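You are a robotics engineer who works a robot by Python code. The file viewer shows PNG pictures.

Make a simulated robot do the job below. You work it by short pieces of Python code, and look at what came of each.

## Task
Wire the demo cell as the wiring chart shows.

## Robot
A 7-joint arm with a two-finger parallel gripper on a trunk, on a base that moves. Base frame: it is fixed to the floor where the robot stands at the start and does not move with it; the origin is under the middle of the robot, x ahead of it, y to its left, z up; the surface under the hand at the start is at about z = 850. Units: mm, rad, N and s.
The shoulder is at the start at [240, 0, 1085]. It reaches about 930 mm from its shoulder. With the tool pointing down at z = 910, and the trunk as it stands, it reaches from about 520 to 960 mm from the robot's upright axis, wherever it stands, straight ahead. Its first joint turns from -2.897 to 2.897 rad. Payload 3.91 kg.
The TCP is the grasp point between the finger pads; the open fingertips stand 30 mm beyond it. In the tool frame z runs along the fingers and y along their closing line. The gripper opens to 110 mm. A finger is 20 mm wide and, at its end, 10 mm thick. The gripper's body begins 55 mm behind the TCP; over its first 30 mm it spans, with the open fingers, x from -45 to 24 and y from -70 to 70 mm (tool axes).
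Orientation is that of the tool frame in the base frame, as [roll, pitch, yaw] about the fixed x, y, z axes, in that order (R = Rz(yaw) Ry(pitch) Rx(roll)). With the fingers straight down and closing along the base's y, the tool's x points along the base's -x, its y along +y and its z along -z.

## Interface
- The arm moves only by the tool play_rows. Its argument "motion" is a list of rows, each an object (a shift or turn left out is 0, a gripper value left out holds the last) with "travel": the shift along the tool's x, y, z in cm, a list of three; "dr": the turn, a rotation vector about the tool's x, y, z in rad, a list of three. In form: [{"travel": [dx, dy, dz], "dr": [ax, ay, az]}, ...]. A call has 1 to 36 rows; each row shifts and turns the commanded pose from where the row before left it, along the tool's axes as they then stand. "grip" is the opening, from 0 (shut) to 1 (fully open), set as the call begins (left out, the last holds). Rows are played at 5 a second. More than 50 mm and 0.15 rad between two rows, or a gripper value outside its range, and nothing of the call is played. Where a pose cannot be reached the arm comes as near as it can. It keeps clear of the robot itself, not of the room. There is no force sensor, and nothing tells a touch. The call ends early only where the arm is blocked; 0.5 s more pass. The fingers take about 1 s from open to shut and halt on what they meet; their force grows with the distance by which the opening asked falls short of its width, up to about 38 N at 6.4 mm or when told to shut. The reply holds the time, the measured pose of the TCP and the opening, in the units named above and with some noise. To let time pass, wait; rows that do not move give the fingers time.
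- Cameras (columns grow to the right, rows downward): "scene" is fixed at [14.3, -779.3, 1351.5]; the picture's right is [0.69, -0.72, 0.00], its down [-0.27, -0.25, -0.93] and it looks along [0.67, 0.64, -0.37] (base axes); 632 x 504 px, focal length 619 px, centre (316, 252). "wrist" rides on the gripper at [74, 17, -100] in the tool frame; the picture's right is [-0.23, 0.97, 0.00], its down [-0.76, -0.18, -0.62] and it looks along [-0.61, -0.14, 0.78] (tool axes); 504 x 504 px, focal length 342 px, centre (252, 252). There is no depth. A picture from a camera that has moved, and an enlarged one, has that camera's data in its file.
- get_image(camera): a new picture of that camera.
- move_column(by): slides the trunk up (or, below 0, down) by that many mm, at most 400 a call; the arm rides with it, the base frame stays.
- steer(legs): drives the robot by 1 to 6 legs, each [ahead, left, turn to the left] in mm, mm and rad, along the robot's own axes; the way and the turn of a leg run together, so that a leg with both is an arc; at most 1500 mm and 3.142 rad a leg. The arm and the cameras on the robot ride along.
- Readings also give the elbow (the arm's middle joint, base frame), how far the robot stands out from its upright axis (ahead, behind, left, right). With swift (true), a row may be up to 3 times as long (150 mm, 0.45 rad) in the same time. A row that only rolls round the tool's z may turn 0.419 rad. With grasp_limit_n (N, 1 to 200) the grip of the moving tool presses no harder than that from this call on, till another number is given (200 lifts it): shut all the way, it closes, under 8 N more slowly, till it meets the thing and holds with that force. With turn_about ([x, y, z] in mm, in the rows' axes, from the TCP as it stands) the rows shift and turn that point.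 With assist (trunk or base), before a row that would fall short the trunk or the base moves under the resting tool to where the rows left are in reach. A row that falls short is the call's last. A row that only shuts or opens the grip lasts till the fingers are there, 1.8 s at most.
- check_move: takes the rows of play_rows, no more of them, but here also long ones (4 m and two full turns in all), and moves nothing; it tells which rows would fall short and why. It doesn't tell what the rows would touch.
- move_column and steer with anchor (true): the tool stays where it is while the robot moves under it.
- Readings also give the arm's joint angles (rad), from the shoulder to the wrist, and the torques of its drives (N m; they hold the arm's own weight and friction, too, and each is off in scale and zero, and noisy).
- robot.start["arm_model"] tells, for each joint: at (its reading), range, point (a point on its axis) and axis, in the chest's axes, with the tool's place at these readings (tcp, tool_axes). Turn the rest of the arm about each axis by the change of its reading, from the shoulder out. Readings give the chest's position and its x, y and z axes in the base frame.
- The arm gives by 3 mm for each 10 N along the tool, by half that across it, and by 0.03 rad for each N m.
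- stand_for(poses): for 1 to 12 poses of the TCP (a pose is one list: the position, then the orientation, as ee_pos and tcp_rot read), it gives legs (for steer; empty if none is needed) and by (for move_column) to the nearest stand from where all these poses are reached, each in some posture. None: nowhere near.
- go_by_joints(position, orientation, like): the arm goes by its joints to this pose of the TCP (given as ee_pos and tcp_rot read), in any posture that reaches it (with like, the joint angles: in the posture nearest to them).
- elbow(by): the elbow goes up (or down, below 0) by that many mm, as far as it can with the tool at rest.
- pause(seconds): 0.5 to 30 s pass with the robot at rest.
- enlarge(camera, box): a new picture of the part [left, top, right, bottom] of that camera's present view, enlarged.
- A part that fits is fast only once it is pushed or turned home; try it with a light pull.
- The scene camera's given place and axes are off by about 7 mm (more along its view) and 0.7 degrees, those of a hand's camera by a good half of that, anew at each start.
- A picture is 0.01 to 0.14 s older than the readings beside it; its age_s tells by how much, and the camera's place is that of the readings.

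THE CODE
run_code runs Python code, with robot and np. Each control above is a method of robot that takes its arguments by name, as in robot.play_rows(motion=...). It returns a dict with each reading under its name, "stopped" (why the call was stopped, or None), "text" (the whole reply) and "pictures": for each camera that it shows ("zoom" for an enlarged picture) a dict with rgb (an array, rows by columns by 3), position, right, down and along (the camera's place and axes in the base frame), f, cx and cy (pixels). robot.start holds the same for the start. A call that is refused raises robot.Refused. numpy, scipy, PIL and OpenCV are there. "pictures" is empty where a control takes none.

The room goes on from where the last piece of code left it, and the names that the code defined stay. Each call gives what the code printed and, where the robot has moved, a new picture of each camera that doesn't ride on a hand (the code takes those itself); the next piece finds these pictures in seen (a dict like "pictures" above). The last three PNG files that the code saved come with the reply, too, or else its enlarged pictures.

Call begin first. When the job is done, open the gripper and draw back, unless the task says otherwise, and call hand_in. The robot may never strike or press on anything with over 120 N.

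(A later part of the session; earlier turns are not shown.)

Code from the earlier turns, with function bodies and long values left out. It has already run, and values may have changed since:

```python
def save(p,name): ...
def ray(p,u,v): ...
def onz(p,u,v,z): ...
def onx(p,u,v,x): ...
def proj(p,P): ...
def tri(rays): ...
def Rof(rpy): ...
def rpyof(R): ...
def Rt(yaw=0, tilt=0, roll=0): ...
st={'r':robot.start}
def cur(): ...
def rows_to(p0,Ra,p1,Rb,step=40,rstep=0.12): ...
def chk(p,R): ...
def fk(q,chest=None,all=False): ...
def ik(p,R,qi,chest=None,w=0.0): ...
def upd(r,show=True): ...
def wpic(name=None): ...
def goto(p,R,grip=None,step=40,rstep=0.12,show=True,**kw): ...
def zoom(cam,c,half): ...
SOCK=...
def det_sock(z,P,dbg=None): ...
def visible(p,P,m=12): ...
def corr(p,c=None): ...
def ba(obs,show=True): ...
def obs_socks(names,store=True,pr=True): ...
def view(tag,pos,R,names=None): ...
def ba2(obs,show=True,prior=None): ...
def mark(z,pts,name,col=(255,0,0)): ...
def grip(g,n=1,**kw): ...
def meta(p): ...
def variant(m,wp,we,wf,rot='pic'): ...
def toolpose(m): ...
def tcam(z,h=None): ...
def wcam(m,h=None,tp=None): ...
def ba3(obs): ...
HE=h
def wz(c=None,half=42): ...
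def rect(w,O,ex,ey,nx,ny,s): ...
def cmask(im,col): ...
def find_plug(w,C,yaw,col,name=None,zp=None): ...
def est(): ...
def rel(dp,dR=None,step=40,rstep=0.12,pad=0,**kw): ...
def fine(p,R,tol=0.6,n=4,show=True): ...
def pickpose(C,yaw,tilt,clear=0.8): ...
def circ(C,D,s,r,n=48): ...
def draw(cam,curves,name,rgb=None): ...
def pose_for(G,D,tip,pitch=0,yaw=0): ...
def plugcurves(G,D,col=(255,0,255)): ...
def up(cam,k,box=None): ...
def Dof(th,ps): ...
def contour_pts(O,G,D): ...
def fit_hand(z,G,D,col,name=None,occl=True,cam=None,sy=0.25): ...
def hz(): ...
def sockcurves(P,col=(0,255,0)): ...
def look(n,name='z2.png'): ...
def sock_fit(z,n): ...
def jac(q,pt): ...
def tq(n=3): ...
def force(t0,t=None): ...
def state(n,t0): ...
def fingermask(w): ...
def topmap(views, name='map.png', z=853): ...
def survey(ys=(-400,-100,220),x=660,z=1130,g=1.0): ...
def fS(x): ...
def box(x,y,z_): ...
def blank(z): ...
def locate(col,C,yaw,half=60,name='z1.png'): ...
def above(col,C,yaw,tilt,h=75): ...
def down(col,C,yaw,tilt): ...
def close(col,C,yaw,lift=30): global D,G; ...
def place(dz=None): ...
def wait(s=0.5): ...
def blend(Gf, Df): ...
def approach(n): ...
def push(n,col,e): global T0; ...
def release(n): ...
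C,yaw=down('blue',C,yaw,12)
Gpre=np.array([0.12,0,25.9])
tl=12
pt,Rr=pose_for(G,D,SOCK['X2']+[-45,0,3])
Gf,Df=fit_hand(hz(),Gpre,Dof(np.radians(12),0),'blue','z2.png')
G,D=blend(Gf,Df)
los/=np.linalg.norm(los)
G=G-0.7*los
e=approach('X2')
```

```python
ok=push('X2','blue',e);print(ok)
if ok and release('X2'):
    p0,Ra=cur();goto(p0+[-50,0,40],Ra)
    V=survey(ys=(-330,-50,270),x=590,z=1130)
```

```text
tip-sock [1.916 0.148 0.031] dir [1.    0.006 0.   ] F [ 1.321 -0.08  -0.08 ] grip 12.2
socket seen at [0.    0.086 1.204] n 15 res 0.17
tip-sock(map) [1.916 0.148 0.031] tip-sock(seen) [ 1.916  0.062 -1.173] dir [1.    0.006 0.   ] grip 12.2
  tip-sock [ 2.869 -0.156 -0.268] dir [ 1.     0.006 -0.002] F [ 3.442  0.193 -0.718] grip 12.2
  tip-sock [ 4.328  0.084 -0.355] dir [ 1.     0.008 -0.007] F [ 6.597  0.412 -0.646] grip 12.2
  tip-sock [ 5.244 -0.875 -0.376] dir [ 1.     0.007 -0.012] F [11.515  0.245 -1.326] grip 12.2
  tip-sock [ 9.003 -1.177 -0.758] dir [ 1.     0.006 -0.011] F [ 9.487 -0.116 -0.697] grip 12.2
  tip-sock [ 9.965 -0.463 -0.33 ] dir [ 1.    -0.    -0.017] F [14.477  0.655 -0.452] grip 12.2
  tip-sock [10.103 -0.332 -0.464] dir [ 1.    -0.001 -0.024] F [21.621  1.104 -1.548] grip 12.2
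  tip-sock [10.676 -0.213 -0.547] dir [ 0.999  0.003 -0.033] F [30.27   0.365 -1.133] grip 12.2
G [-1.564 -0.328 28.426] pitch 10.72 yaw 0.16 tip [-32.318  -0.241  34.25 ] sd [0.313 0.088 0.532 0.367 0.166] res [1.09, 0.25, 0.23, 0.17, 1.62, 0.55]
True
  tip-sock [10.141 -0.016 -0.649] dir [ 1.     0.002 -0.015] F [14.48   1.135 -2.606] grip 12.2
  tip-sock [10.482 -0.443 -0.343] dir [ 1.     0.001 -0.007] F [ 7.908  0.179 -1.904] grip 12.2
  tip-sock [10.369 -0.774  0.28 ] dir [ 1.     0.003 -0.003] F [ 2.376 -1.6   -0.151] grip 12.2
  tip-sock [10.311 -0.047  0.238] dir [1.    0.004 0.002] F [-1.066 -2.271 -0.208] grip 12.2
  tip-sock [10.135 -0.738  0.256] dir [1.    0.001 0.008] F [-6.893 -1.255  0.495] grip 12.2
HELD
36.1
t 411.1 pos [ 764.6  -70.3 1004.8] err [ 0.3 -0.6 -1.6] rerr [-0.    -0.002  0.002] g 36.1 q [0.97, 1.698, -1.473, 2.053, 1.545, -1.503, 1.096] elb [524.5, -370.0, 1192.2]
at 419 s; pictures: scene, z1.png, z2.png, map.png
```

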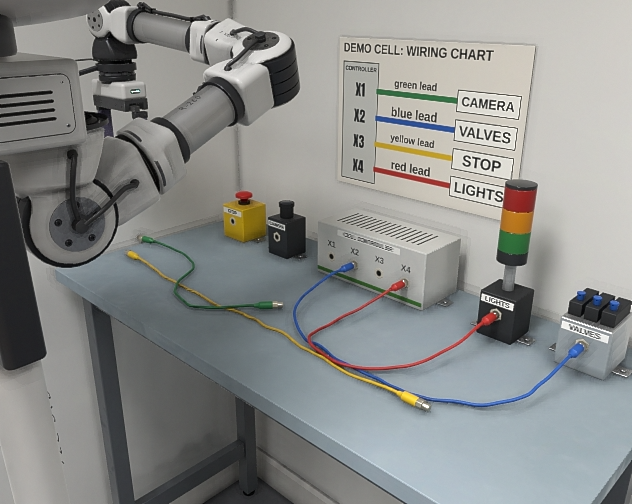

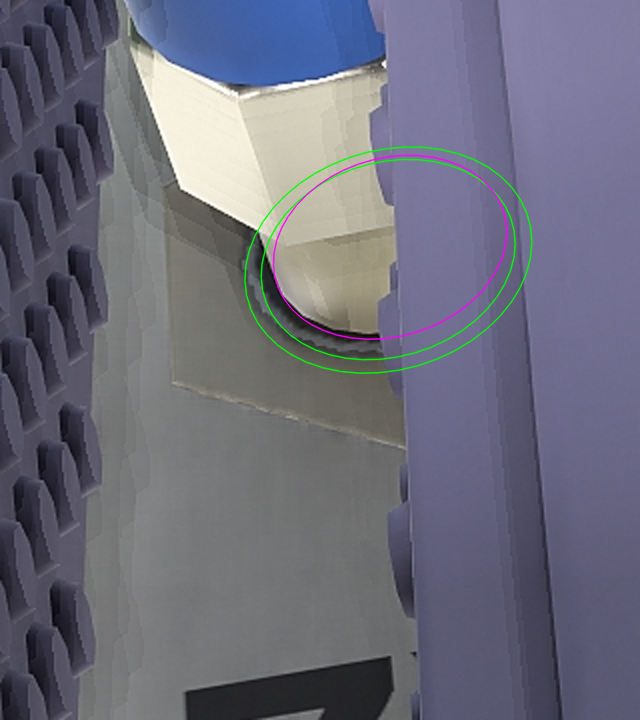

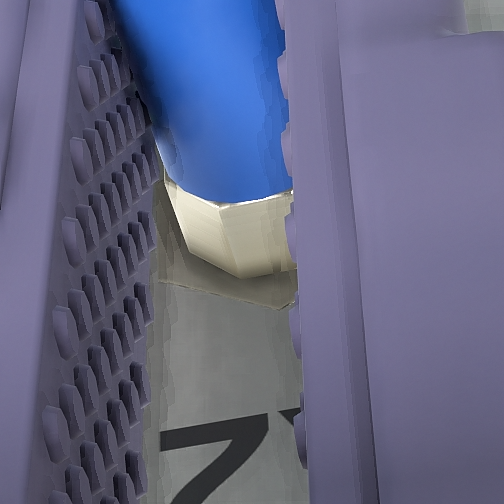

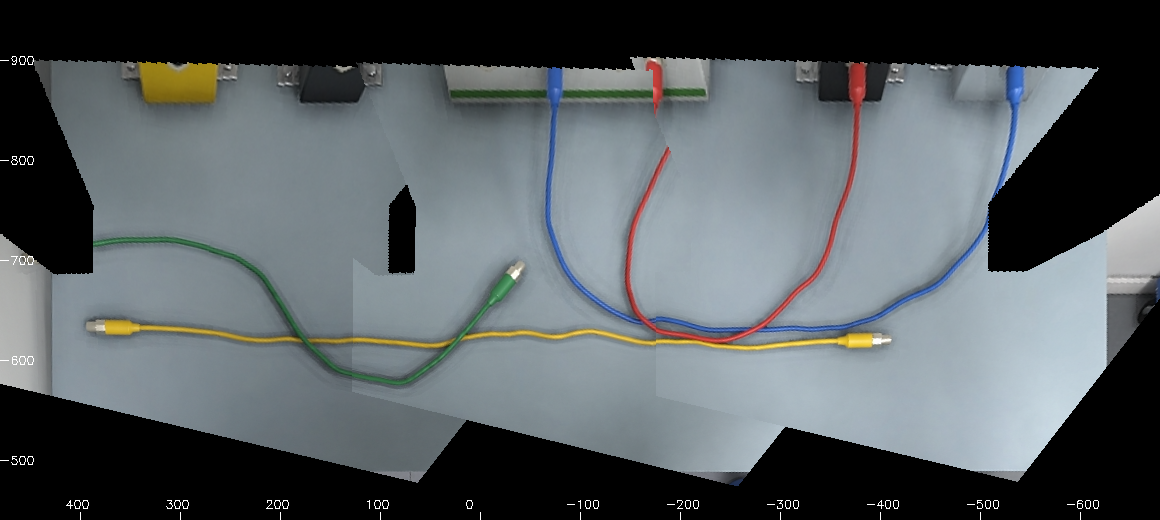

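```python
goto((660,20,1020),Rt(-25,12),grip=0.33)
C,yaw=above('green',(674,-22),-40,12)
C,yaw=down('green',C,yaw,12)
Gf,Df=close('green',C,yaw,lift=30)
Gpre=G.copy();G,D=blend(Gf,Df);print(G,D);tl=12
```

```text
t 421.2 pos [ 660.8   18.3 1020.4] err [ 0.8 -1.7  0.4] rerr [ 0.002 -0.     0.008] g 36.3 q [0.792, 1.838, -1.424, 2.281, 1.674, -1.576, 1.934] elb [565.1, -318.6, 1235.0]
t 422.2 pos [669.5 -16.9 957.2] err [-0.425  1.681 -0.024] rerr [ 0.    -0.001 -0.003] g 36.3 q [0.845, 1.787, -1.595, 2.297, 1.541, -1.525, 2.157] elb [555.4, -336.6, 1210.8]
plug [671.286 -22.711 857.2  ] yaw -38.94 width 14.00
t 424.0 pos [667.  -19.4 902.8] err [-0.15  -0.033  0.576] rerr [-0.001 -0.001 -0.005] g 36.3 q [0.829, 1.723, -1.737, 2.304, 1.398, -1.466, 2.178] elb [561.3, -335.5, 1182.3]
plug [670.744 -23.395 857.2  ] yaw -39.19 width 14.10
   fine err [-0.259  0.473  2.18 ] [-1.9    0.834 -2.049]
   fine err [ 0.3    0.095 -0.019] [-1.74   1.366 -2.665]
pre [ 0.165 -0.194 25.528] 12.002161090984115 0.15271947779203898
grip 13.1
G [ 0.167 -0.372 26.483] pitch 10.97 yaw 0.25 tip [-30.561  -0.233  32.439] sd [0.315 0.085 0.537 0.391 0.138] res [1.06, 0.55, 0.36, 0.24, 0.21, 2.03]
[ 0.701 -0.243 25.53 ] [-0.979  0.002  0.202]
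at 434 s; pictures: scene, w.png, z1.png, z2.png
```

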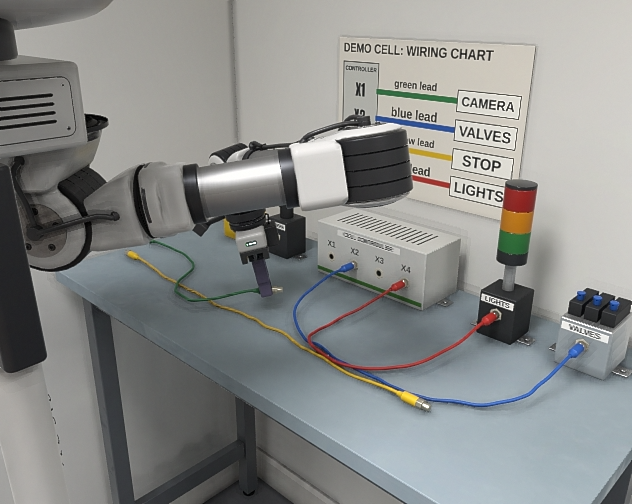

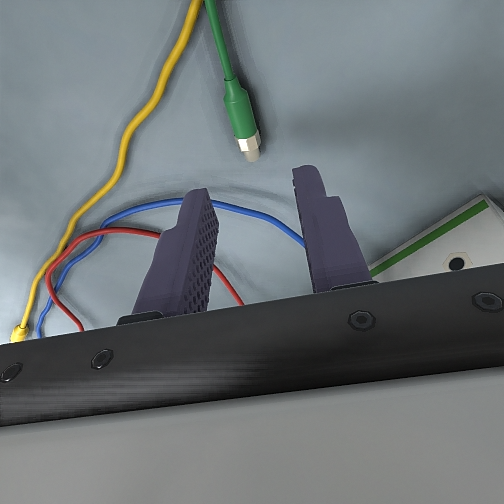

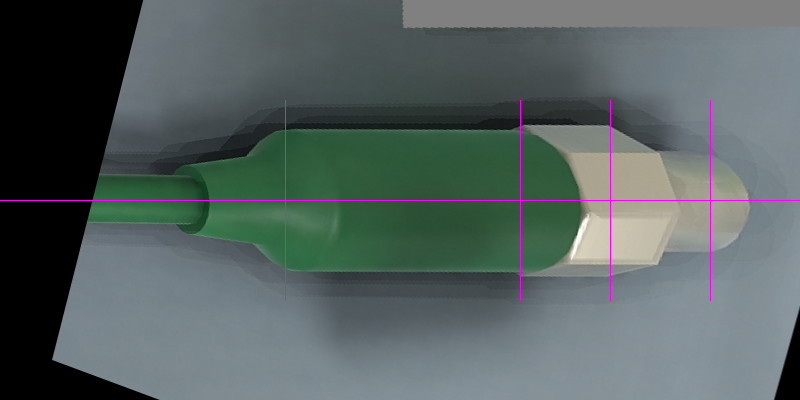

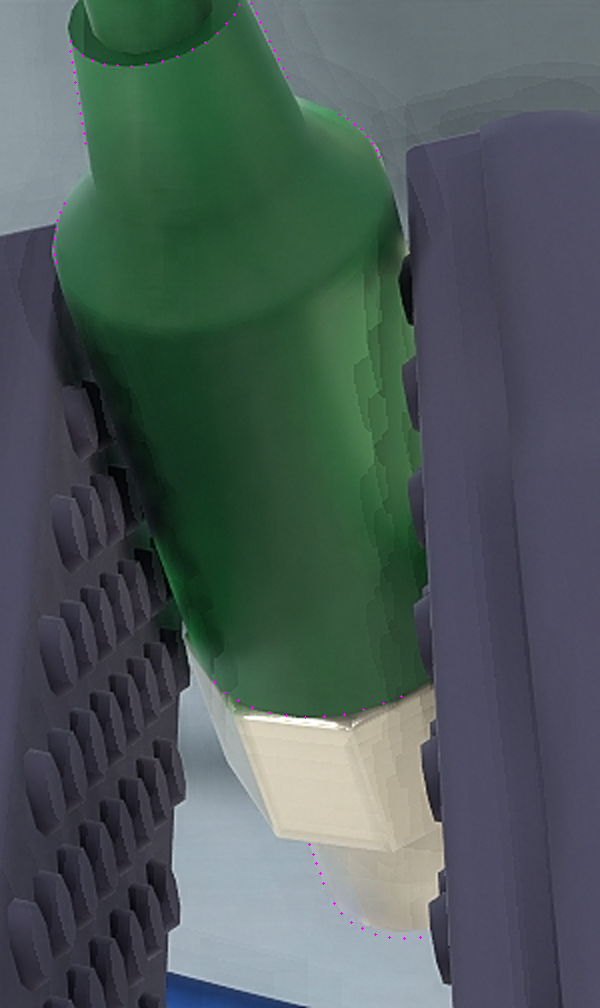

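```python
goto((690,-60,1020),Rt(-45,tl),step=14,rstep=0.08)
goto((700,-80,1130),Rt(-45,tl),step=12,rstep=0.08);wait(0.8)
save(zoom('scene',(200,250),90),'z1.png')
```

```text
t 435.9 pos [ 689.3  -60.6 1021.2] err [-0.7 -0.6  1.2] rerr [ 0.006 -0.003  0.008] g 13.1 q [0.972, 1.847, -1.447, 2.231, 1.677, -1.588, 2.046] elb [517.7, -366.0, 1238.5]
t 438.4 pos [ 700.   -79.2 1129.9] err [ 0.   0.8 -0.1] rerr [0.001 0.006 0.002] g 13.1 q [1.019, 1.955, -1.23, 2.077, 1.876, -1.735, 1.906] elb [497.0, -361.5, 1280.2]
at 439 s; pictures: scene, z1.png
```

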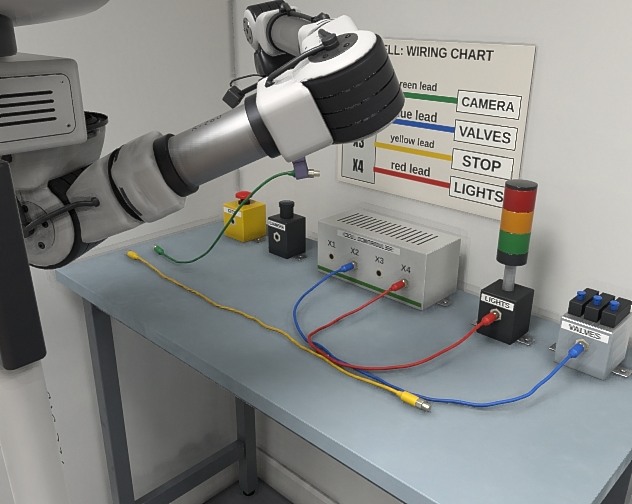

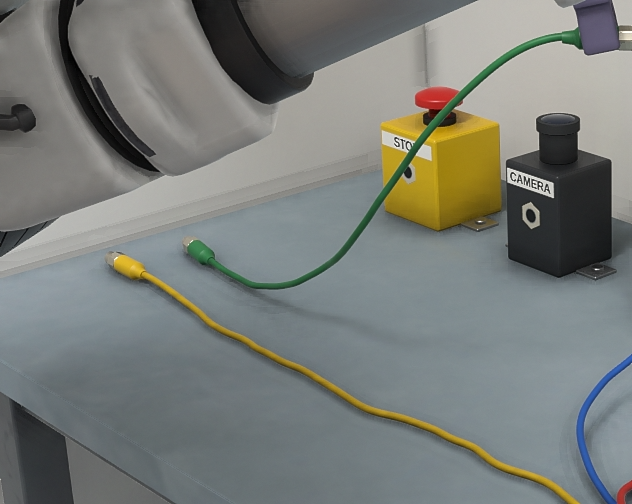

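```python
goto((700,-140,1130),Rt(-25,tl),step=12,rstep=0.08)
goto((690,-70,1040),Rt(0,tl),step=10,rstep=0.08)
goto((720,-15,970),Rt(0,tl),step=10,rstep=0.08)
pt,Rr=pose_for(G,D,SOCK['X1']+[-45,0,3]);goto(pt,Rr,step=12,rstep=0.08);wait(0.7)
Gf,Df=fit_hand(hz(),G,D,'green');G,D=blend(Gf,Df);print(G)
save(wz(),'w.png')
e=approach('X1')
```

```text
t 440.7 pos [ 699.6 -141.3 1129.3] err [-0.4 -1.3 -0.7] rerr [ 0.002 -0.    -0.007] g 13.1 q [1.187, 1.834, -1.152, 2.108, 1.81, -1.747, 1.429] elb [453.8, -405.4, 1242.0]
t 443.6 pos [ 690.6  -69.  1040.6] err [0.6 1.  0.6] rerr [-0.005 -0.001  0.003] g 13.1 q [1.063, 1.703, -1.311, 2.264, 1.641, -1.616, 1.215] elb [497.7, -391.5, 1193.0]
t 446.1 pos [720.  -15.  969.6] err [ 0.   0.  -0.4] rerr [ 0.007  0.004 -0.001] g 13.1 q [0.885, 1.646, -1.506, 2.185, 1.471, -1.518, 1.309] elb [552.0, -355.0, 1165.3]
t 448.0 pos [778.5  -9.2 922.8] err [ 1.366  0.466 -0.503] rerr [ 0.001 -0.007  0.001] g 13.1 q [0.799, 1.564, -1.62, 1.998, 1.346, -1.454, 1.216] elb [571.3, -335.3, 1140.0]
G [ 0.259 -0.335 26.324] pitch 11.13 yaw 0.07 tip [-30.452  -0.299  32.367] sd [0.333 0.093 0.564 0.41  0.138] res [0.77, 0.77, 0.31, 0.27, 0.03, 1.79]
[ 0.793 -0.206 25.371]
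socket seen at [ 0.    -0.267  0.052] n 36 res 0.04
tip-sock(map) [-13.433   0.428  -0.172] tip-sock(seen) [-13.433   0.694  -0.224] dir [ 1.    -0.     0.004] grip 13.1
socket seen at [ 0.    -0.412  0.239] n 28 res 0.05
tip-sock(map) [-7.342 -0.212 -0.306] tip-sock(seen) [-7.342  0.2   -0.544] dir [ 1.    -0.     0.003] grip 13.1
at 453 s; pictures: scene, w.png, z1.png
```

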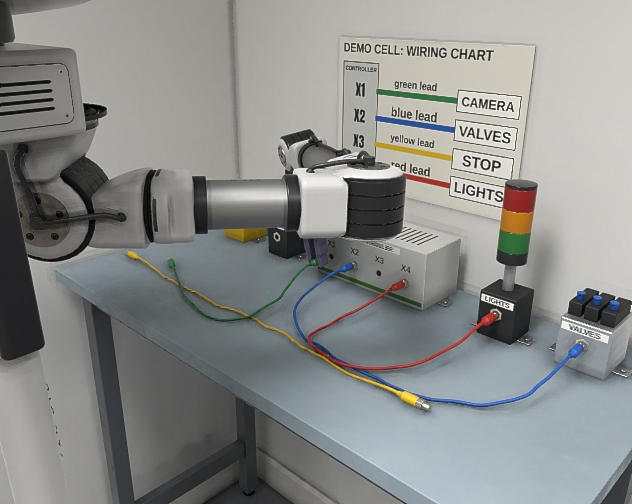

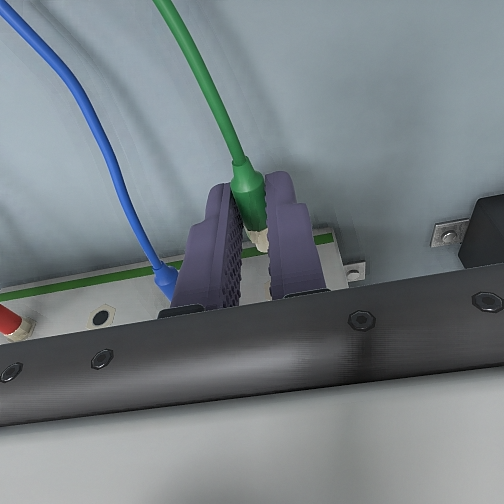

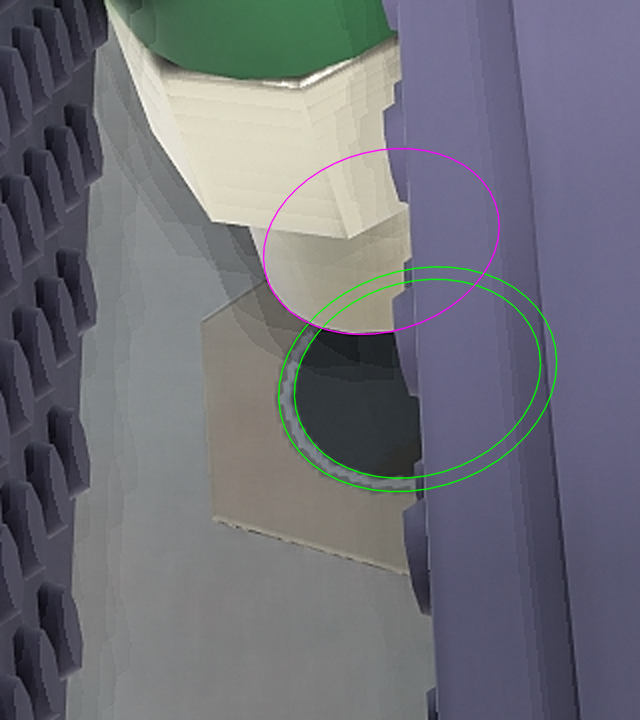

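```python
ok=push('X1','green',e);print(ok)
if ok and release('X1'):
    p0,Ra=cur();goto(p0+[-50,0,40],Ra)
    V=survey(ys=(-50,250),x=590,z=1130)
```

```text
tip-sock [ 1.65  -0.144 -0.314] dir [ 1.    -0.001  0.003] F [-0.354  1.266  1.02 ] grip 13.1
socket seen at [ 0.    -0.312  0.237] n 22 res 0.06
tip-sock(map) [ 1.65  -0.144 -0.314] tip-sock(seen) [ 1.65   0.168 -0.551] dir [ 1.    -0.001  0.003] grip 13.1
  tip-sock [ 3.386 -0.146 -0.915] dir [ 1.    -0.003 -0.003] F [2.282 1.511 0.344] grip 13.1
  tip-sock [ 5.008 -0.441 -0.137] dir [ 1.    -0.001 -0.005] F [ 6.169  1.008 -0.078] grip 13.1
  tip-sock [ 6.49  -0.528 -1.176] dir [ 1.    -0.003 -0.013] F [10.427  2.42   0.325] grip 13.1
  tip-sock [10.03  -0.505 -0.8  ] dir [ 1.    -0.002 -0.011] F [9.596 2.847 0.825] grip 13.1
  tip-sock [11.475 -0.77  -0.925] dir [ 1.    -0.002 -0.015] F [13.765  3.636  0.17 ] grip 13.1
  tip-sock [11.344 -0.508 -1.19 ] dir [ 1.    -0.002 -0.019] F [19.545  4.088  0.408] grip 13.1
  tip-sock [11.006 -0.619 -1.914] dir [ 0.999 -0.001 -0.032] F [30.414  4.754  0.347] grip 13.1
G [ 0.465 -0.405 26.135] pitch 10.89 yaw -0.31 tip [-30.271  -0.574  32.049] sd [0.311 0.091 0.536 0.388 0.183] res [0.8, 0.54, 0.38, 0.52, 1.35, 1.34]
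True
  tip-sock [11.055 -0.197 -1.001] dir [ 1.    0.   -0.01] F [9.771 1.971 1.54 ] grip 13.1
  tip-sock [11.552 -0.929 -0.944] dir [ 1.    -0.002 -0.005] F [5.876 2.534 0.218] grip 13.1
  tip-sock [11.396 -0.574 -0.748] dir [ 1.    -0.002 -0.001] F [2.197 2.181 0.473] grip 13.1
  tip-sock [11.569 -0.318 -0.271] dir [ 1.    -0.002  0.003] F [-3.187  0.385  0.544] grip 13.1
  tip-sock [11.588 -0.578  0.   ] dir [ 1.    -0.004  0.01 ] F [-8.555  0.927  0.578] grip 13.1
HELD
35.9
t 473.4 pos [ 765.    -9.8 1003. ] err [-1.4  1.3 -0.9] rerr [ 0.002 -0.001  0.   ] g 35.9 q [0.812, 1.618, -1.45, 2.028, 1.47, -1.587, 1.216] elb [567.5, -336.1, 1171.6]
at 478 s; pictures: scene, z1.png, z2.png, map.png
```

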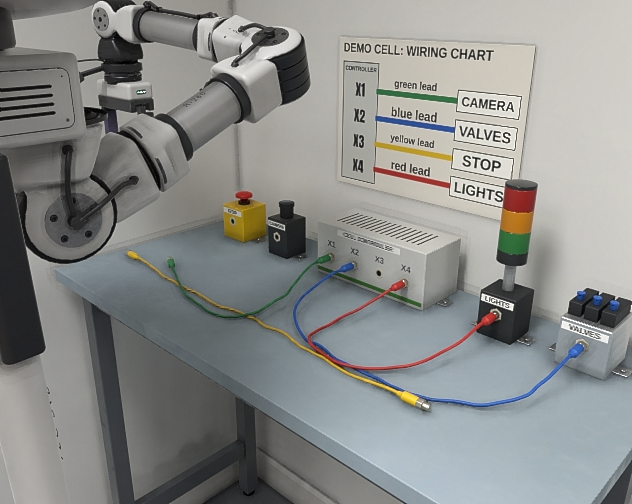

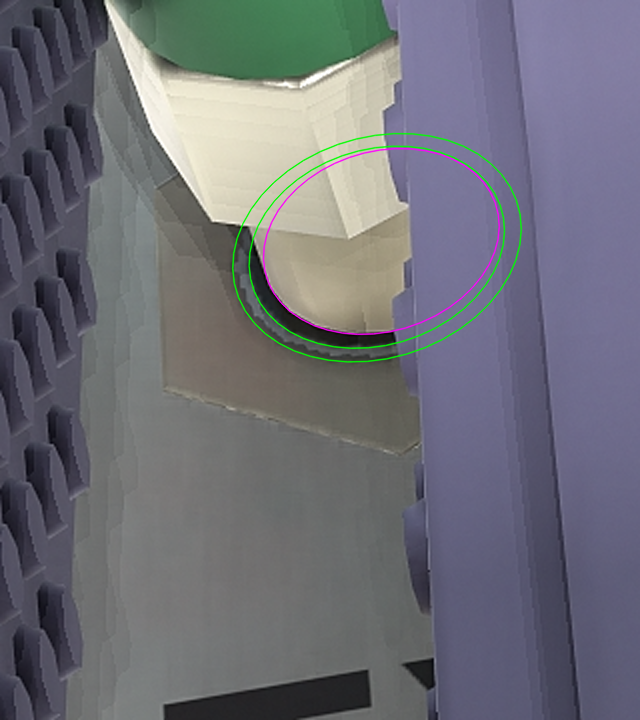

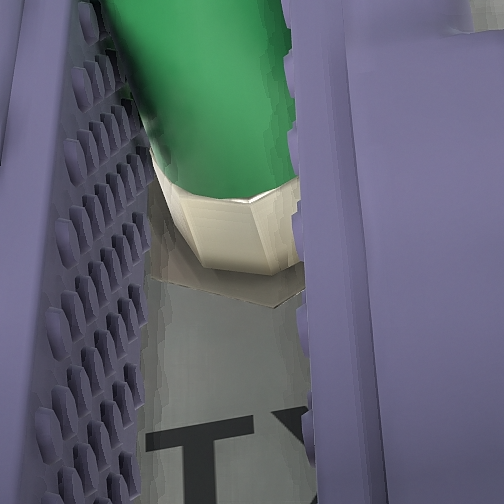

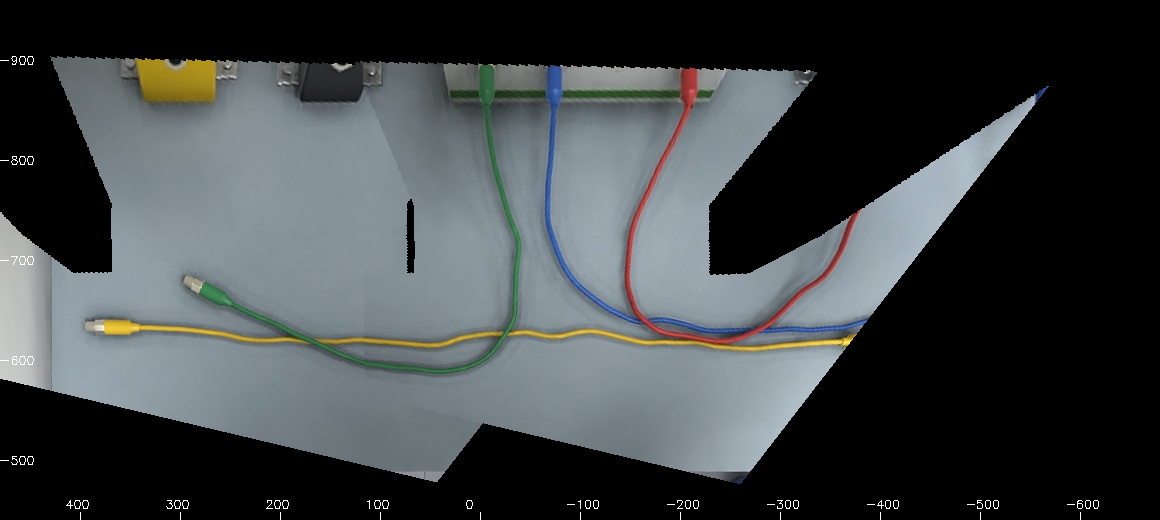

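```python
goto((650,250,1030),Rt(45,13),grip=0.33)
C,yaw=above('green',(666,267),62,13)
C,yaw=down('green',C,yaw,13)
Gf,Df=close('green',C,yaw,lift=35)
Gpre=G.copy();G,D=blend(Gf,Df);print(G,D);tl=13
```

```text
t 480.1 pos [ 649.7  250.4 1029.6] err [-0.3  0.4 -0.4] rerr [-0.    -0.     0.001] g 36.6 q [0.223, 1.738, -1.45, 1.958, 1.587, -1.487, 0.967] elb [647.8, -143.6, 1203.9]
t 481.2 pos [662.9 260.9 957.9] err [-0.382 -0.987  0.619] rerr [-0.005  0.002  0.   ] g 36.6 q [0.211, 1.607, -1.553, 1.913, 1.48, -1.395, 0.632] elb [653.3, -139.5, 1158.0]
plug [664.516 265.784 857.2  ] yaw 61.80 width 13.80
t 482.9 pos [663.7 263.  902. ] err [ 1.92   2.319 -0.281] rerr [-0.004  0.001  0.003] g 36.6 q [0.209, 1.524, -1.642, 1.908, 1.37, -1.339, 0.641] elb [652.0, -138.1, 1123.0]
plug [664.743 266.544 857.2  ] yaw 61.71 width 13.90
   fine err [-0.425 -0.11   1.254] [2.352 7.185 3.078]
   fine err [ 1.013 -0.383  0.666] [ 0.914 -5.061  2.317]
   fine err [-0.604  0.41  -0.655] [-4.927 -0.057 -5.339]
pre [-0.186 -0.637 25.087] 12.75261112669326 0.30558948065469427
grip 12.3
G [-1.713 -0.307 27.523] pitch 11.62 yaw 0.17 tip [-32.372  -0.214  33.827] sd [0.324 0.087 0.543 0.388 0.144] res [1.59, 0.39, 0.21, 0.31, 0.28, 1.61]
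[-1.172 -0.181 26.574] [-0.977  0.001  0.213]
at 494 s; pictures: scene, w.png, z1.png, z2.png
```

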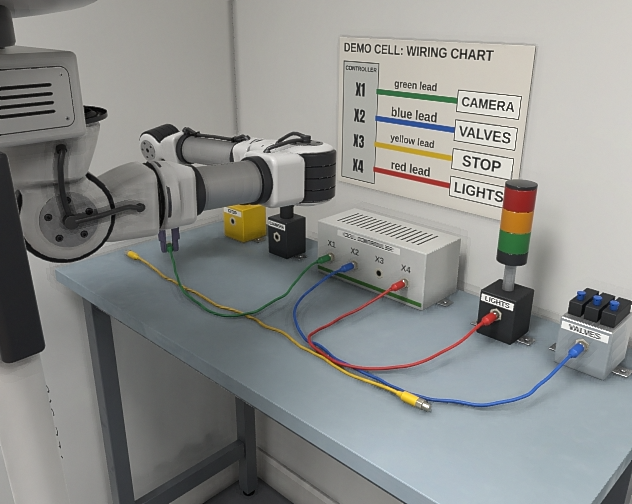

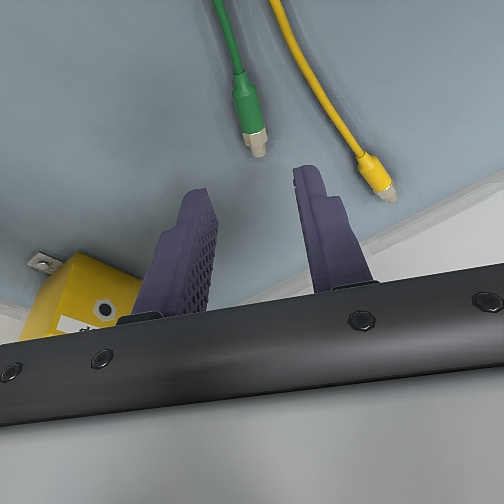

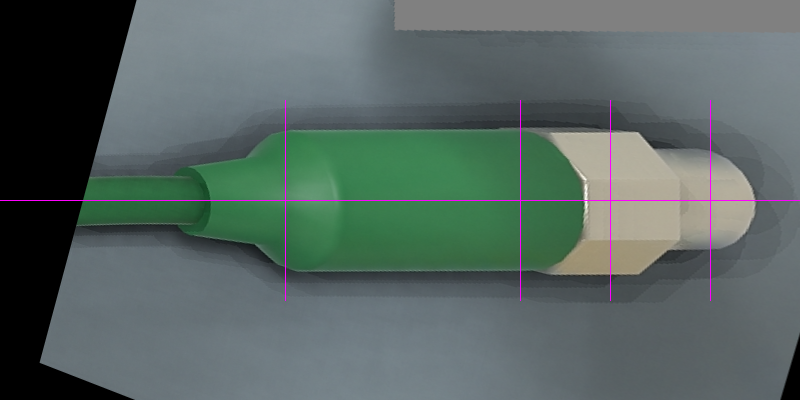

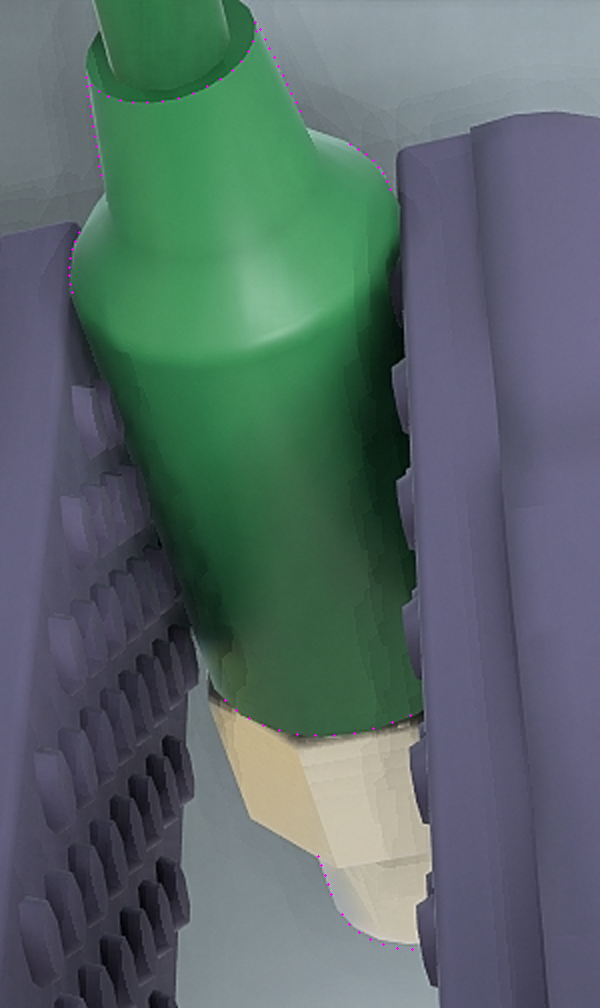

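```python
goto((720,200,940),Rt(25,tl),step=10,rstep=0.08)
pt,Rr=pose_for(G,D,SOCK['CAM']+[-45,0,3]);goto(pt,Rr,step=10,rstep=0.08);wait(0.7)
Gf,Df=fit_hand(hz(),G,D,'green');G,D=blend(Gf,Df);los=G-HE[:3];los/=np.linalg.norm(los);G=G-0.4*los;print(G)
save(wz(),'w.png')
e=approach('CAM');save(zoom('scene',(265,205),60),'z2.png')
```

```text
t 495.9 pos [720.3 200.8 941.6] err [0.3 0.8 1.6] rerr [0.003 0.006 0.005] g 12.6 q [0.323, 1.553, -1.562, 1.901, 1.356, -1.485, 1.145] elb [648.5, -180.5, 1137.6]
t 497.9 pos [775.  151.4 922.3] err [ 0.173  0.906 -1.569] rerr [ 0.001 -0.003  0.002] g 12.6 q [0.382, 1.517, -1.58, 1.799, 1.3, -1.543, 1.421] elb [640.8, -199.2, 1120.0]
G [-1.794 -0.337 27.697] pitch 11.60 yaw 0.35 tip [-32.454  -0.146  33.991] sd [0.333 0.091 0.561 0.392 0.143] res [1.32, 0.49, 0.36, 0.36, 0.27, 1.59]
[-1.057 -0.164 26.402]
socket seen at [ 0.    -0.911  0.001] n 38 res 0.12
tip-sock(map) [-13.201   0.448   0.179] tip-sock(seen) [-13.201   1.359   0.179] dir [1.    0.006 0.001] grip 12.6
socket seen at [ 0.    -0.816  0.062] n 27 res 0.04
tip-sock(map) [-8.431 -0.672 -0.009] tip-sock(seen) [-8.431  0.144 -0.072] dir [1.    0.005 0.002] grip 12.6
at 503 s; pictures: scene, w.png, z1.png, z2.png
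```

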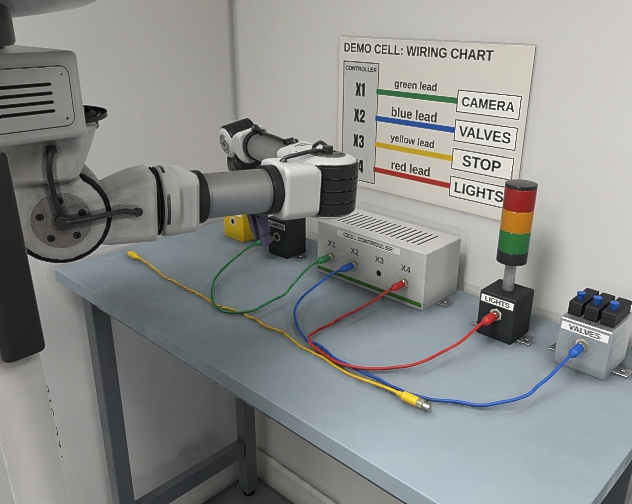

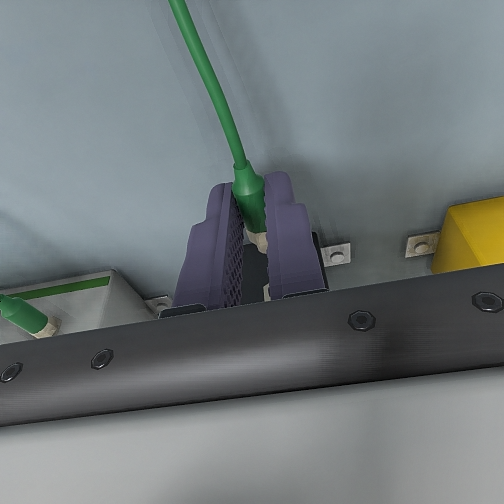

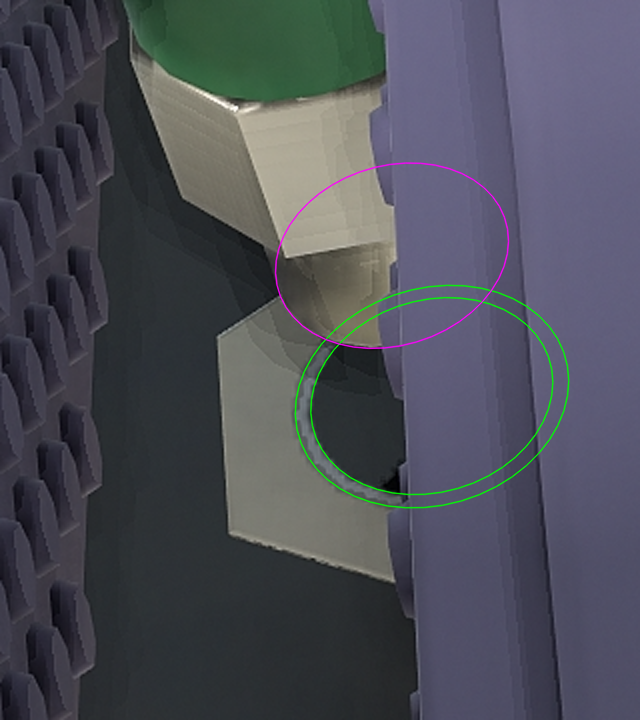

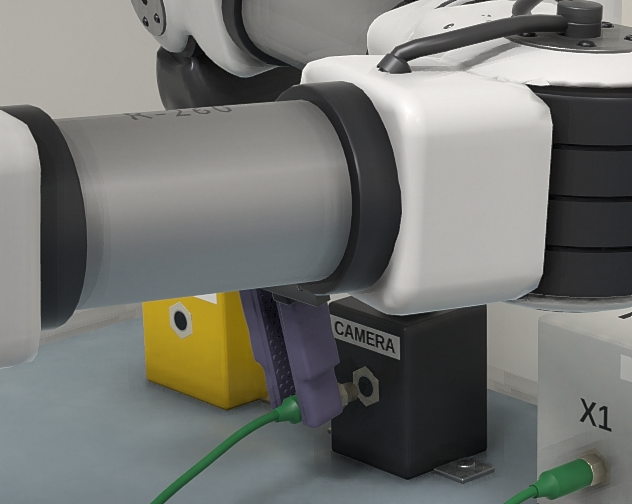

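```python
ok=push('CAM','green',e);print(ok)
if ok and release('CAM'):
    p0,Ra=cur();goto(p0+[-50,0,40],Ra)
    goto((660,-150,1050),Rt(-40,12))
    goto((625,-330,1000),Rt(-85,12))
    C,yaw=above('yellow',(619,-378),-90,12)
```

```text
tip-sock [ 2.042 -0.281 -0.514] dir [1.    0.005 0.001] F [ 1.444  0.293 -0.872] grip 12.2
socket seen at [ 0.    -0.537  0.767] n 21 res 0.23
tip-sock(map) [ 2.042 -0.281 -0.514] tip-sock(seen) [ 2.042  0.256 -1.281] dir [1.    0.005 0.001] grip 12.2
  tip-sock [ 3.608  0.125 -0.764] dir [ 1.     0.01  -0.004] F [ 4.34  -0.301 -0.196] grip 12.2
  tip-sock [ 5.092 -0.588 -1.403] dir [ 1.     0.008 -0.01 ] F [ 8.075  1.707 -0.956] grip 12.2
  tip-sock [ 6.905 -0.429 -0.862] dir [ 1.     0.007 -0.012] F [12.104  2.38  -1.944] grip 12.2
  tip-sock [10.527 -0.219 -1.266] dir [ 1.     0.008 -0.011] F [ 9.607  2.081 -2.014] grip 12.2
  tip-sock [10.466  0.183 -0.831] dir [ 1.     0.008 -0.016] F [16.927  3.384 -2.568] grip 12.2
  tip-sock [10.34  -0.69  -1.105] dir [ 1.     0.009 -0.023] F [24.689  4.142 -1.516] grip 12.2
G [-1.752 -0.267 27.572] pitch 11.45 yaw 0.42 tip [-32.429  -0.036  33.783] sd [0.336 0.091 0.562 0.388 0.178] res [1.23, 0.45, 0.3, 0.24, 1.72, 0.99]
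True
  tip-sock [10.333 -0.831 -1.403] dir [ 1.     0.005 -0.008] F [ 6.146  1.871 -0.361] grip 12.2
  tip-sock [10.284  0.075 -1.177] dir [ 1.     0.008 -0.003] F [ 2.076 -0.938  0.783] grip 12.2
  tip-sock [10.809 -0.054 -0.732] dir [ 1.     0.008 -0.001] F [-1.132 -2.285  0.259] grip 12.2
  tip-sock [11.111 -0.454 -0.317] dir [1.    0.007 0.007] F [-6.072 -1.915 -0.115] grip 12.2
HELD
36.2
t 521.4 pos [ 763.   150.5 1005.5] err [-0.7  1.5  0.6] rerr [ 0.    -0.001  0.   ] g 36.2 q [0.38, 1.574, -1.424, 1.831, 1.396, -1.682, 1.422] elb [643.2, -199.7, 1154.7]
t 523.7 pos [ 660.  -150.3 1048.1] err [ 0.  -0.3 -1.9] rerr [-0.001 -0.002  0.003] g 36.2 q [1.269, 1.751, -1.293, 2.325, 1.684, -1.689, 1.768] elb [431.6, -424.2, 1209.9]
t 525.5 pos [ 621.5 -330.8 1001.6] err [-3.5 -0.8  1.6] rerr [ 0.005  0.004 -0.004] g 36.2 q [1.653, 1.682, -1.443, 2.225, 1.559, -1.703, 2.056] elb [299.1, -457.9, 1186.0]
t 526.4 pos [ 618.6 -372.6  957.6] err [-0.4    0.081  0.376] rerr [-0.002  0.001  0.004] g 36.2 q [1.705, 1.618, -1.562, 2.171, 1.426, -1.644, 2.028] elb [282.6, -460.6, 1162.7]
plug [ 617.406 -378.68   857.2  ] yaw -88.10 width 14.00
at 527 s; pictures: scene, z2.png, z1.png, w.png
```

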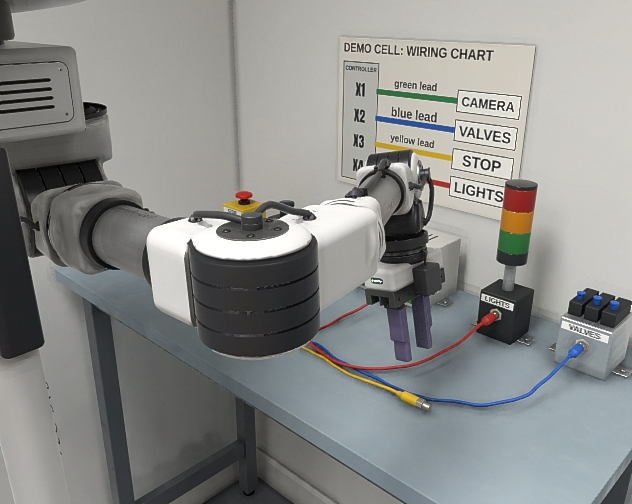

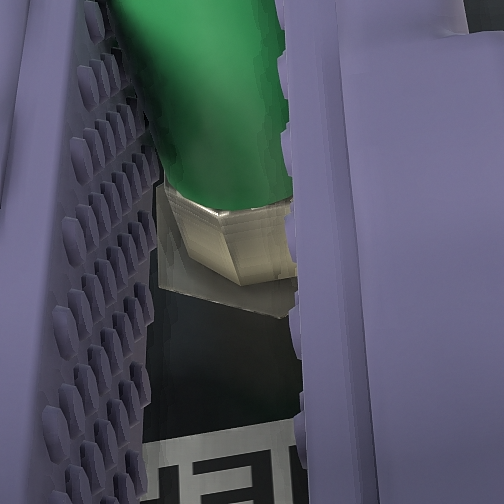

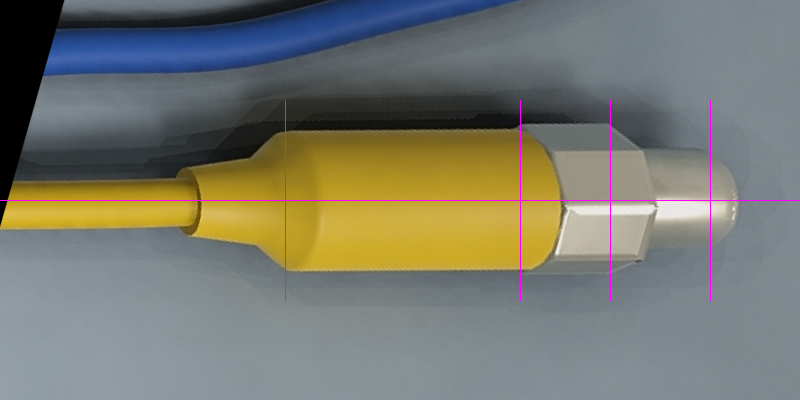

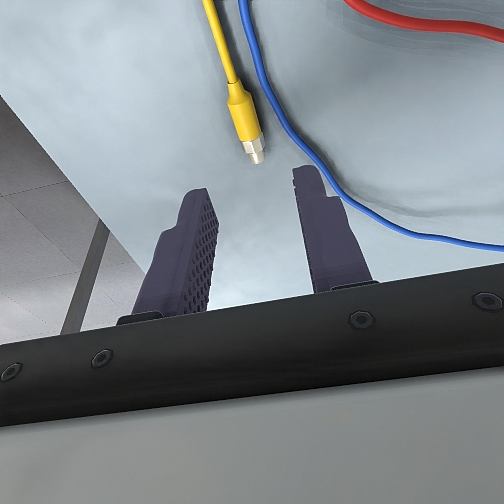

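```python
ex=np.array([np.cos(np.radians(yaw)),np.sin(np.radians(yaw)),0])
Cn=C+ex*22
pp,Rp=pickpose(Cn,yaw,6,clear=1.5)
goto(pp+[0,0,25],Rp,grip=0.19,step=15);fine(pp+[0,0,22],Rp,tol=0.6,n=2)
w=wz();z=wz(proj(w,C+ex*10),60);save(z,'z1.png');pe,Re=z['tp'];print(st['r']['grip_width'])
r_=find_plug(blank(z),C,yaw,'yellow');print(Re.T@(r_[0]+ex*22-pe))
```

```text
t 528.4 pos [ 620.2 -398.4  905.9] err [ 2.151 -0.377 -1.481] rerr [-0.004  0.    -0.009] g 21.2 q [1.744, 1.518, -1.637, 2.07, 1.389, -1.571, 1.876] elb [266.9, -457.4, 1125.2]
   fine err [2.058 0.515 1.906] [-5.002  0.51  -8.349]
   fine err [-0.364  0.509  0.687] [-5.5    1.324  0.451]
   fine err [ 0.174 -0.702 -0.618] [ 7.009  0.295 -0.156]
21.2
plug [ 617.637 -378.267  857.2  ] yaw -87.53 width 14.00
[ 3.016  0.096 46.49 ]
at 532 s; pictures: scene, z1.png
```

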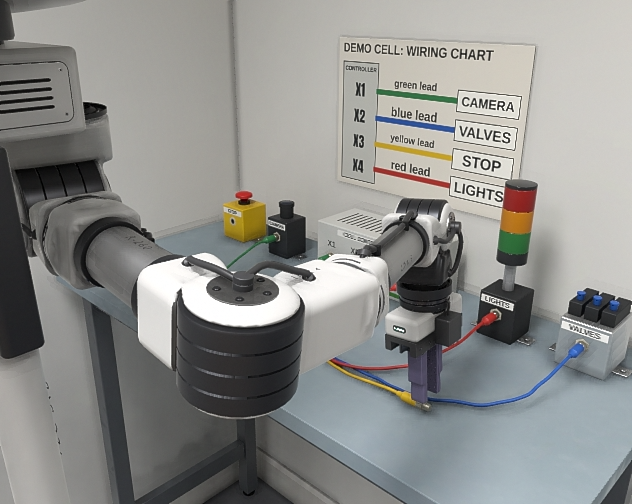

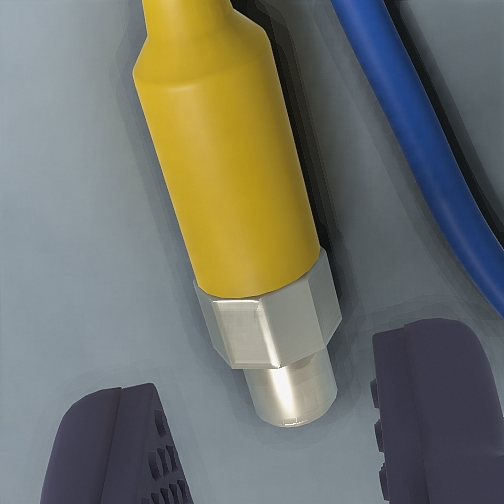

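```python
pe,Re=est();rel(pp-pe+[-0.5,0,1.5],step=6);pe,Re=fine(pp+[-0.5,0,0],Rp,tol=1.0,n=1)
save(zoom('wrist',(255,190),70),'z1.png')
grip(0.0,grasp_limit_n=20);wait(0.6);print(st['r']['grip_width'])
G=Re.T@(Cn-pe);G[1]=0;D=Re.T@ex
rel((0,0,5),step=3);rel((-50,10,0),step=8);wait(0.5)
save(zoom('wrist',(255,190),70),'z2.png')
place()
C,yaw=above('yellow',(567,-368),-88,12)
```

```text
fine err [-0.431  0.798  2.169] [6.892 0.256 0.979]
   fine err [0.091 0.759 1.79 ] [-1.134 -3.923  2.464]
13.4
placed at [ 568.731 -391.623  857.895] yaw -88.04475748448691
t 543.9 pos [ 566.1 -364.5  957.1] err [-0.714 -1.816 -0.124] rerr [-0.001  0.001 -0.005] g 36.3 q [1.854, 1.574, -1.538, 2.325, 1.405, -1.681, 2.0] elb [228.3, -455.4, 1150.9]
plug [ 567.208 -370.612  857.2  ] yaw -94.62 width 13.80
at 545 s; pictures: scene, z2.png, z1.png, w.png
```

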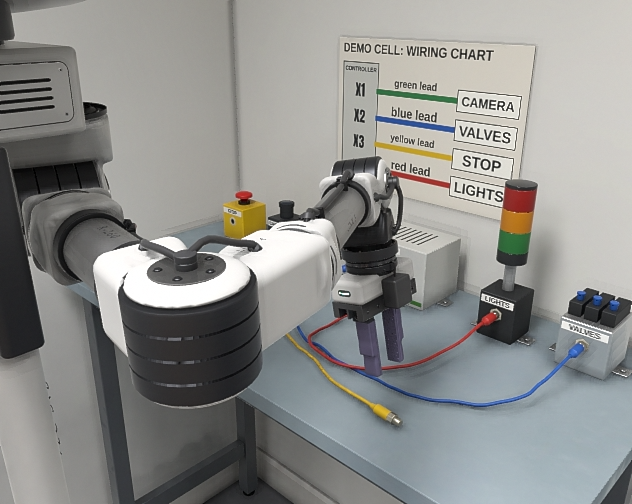

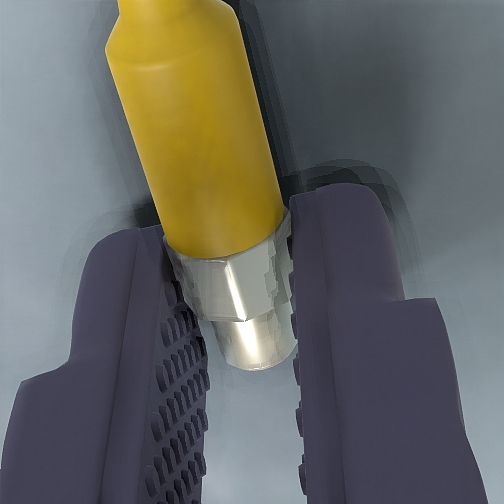

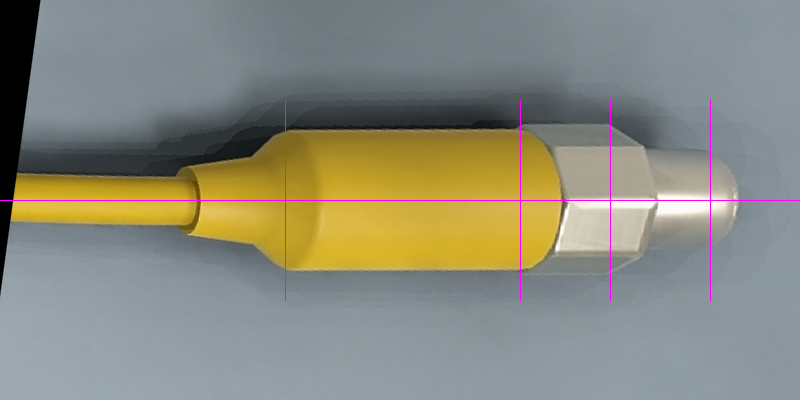

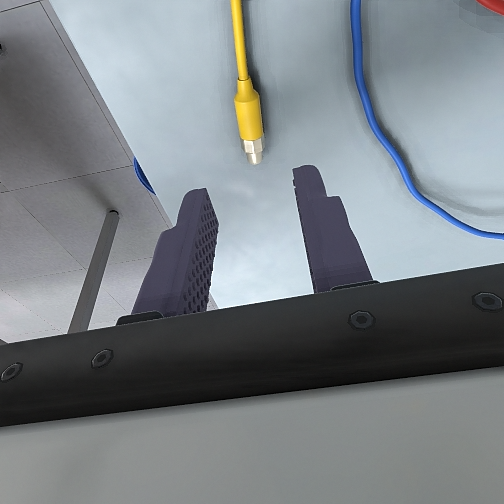

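```python
C,yaw=down('yellow',C,yaw,12)
Gf,Df=close('yellow',C,yaw,lift=35)
Gpre=G.copy();G,D=blend(Gf,Df);print(G,D);tl=12
goto((590,-370,1080),Rt(-85,tl),step=12,rstep=0.08);wait(0.6)
save(zoom('scene',(200,270),90),'z1.png')
```

```text
t 545.6 pos [ 568.1 -365.9  901. ] err [ 0.464 -0.589 -1.224] rerr [ 0.001  0.002 -0.001] g 36.3 q [1.836, 1.497, -1.67, 2.295, 1.272, -1.653, 2.114] elb [234.6, -454.1, 1115.8]
plug [ 567.218 -369.812  857.2  ] yaw -94.71 width 13.80
   fine err [-0.255  0.766  2.126] [1.752 0.969 1.633]
   fine err [1.111 0.189 0.522] [2.283 0.463 1.773]
   fine err [-0.364 -0.352  0.005] [-2.963 -2.825 -3.855]
pre [ 0.444  0.276 25.508] 12.156245142093546 0.22061534099853822
grip 13.0
G [-0.707 -0.26  26.721] pitch 10.71 yaw 0.37 tip [-31.461  -0.059  32.538] sd [0.32  0.085 0.539 0.415 0.149] res [1.31, 0.38, 0.31, 0.36, 0.54, 2.28]
[-0.169 -0.133 25.77 ] [-0.98   0.003  0.198]
t 559.0 pos [ 590.3 -368.2 1082.3] err [0.3 1.8 2.3] rerr [ 0.001 -0.     0.   ] g 13.0 q [1.798, 1.808, -1.272, 2.173, 1.738, -1.742, 1.887] elb [248.9, -445.3, 1231.5]
at 560 s; pictures: scene, z2.png, z1.png
```

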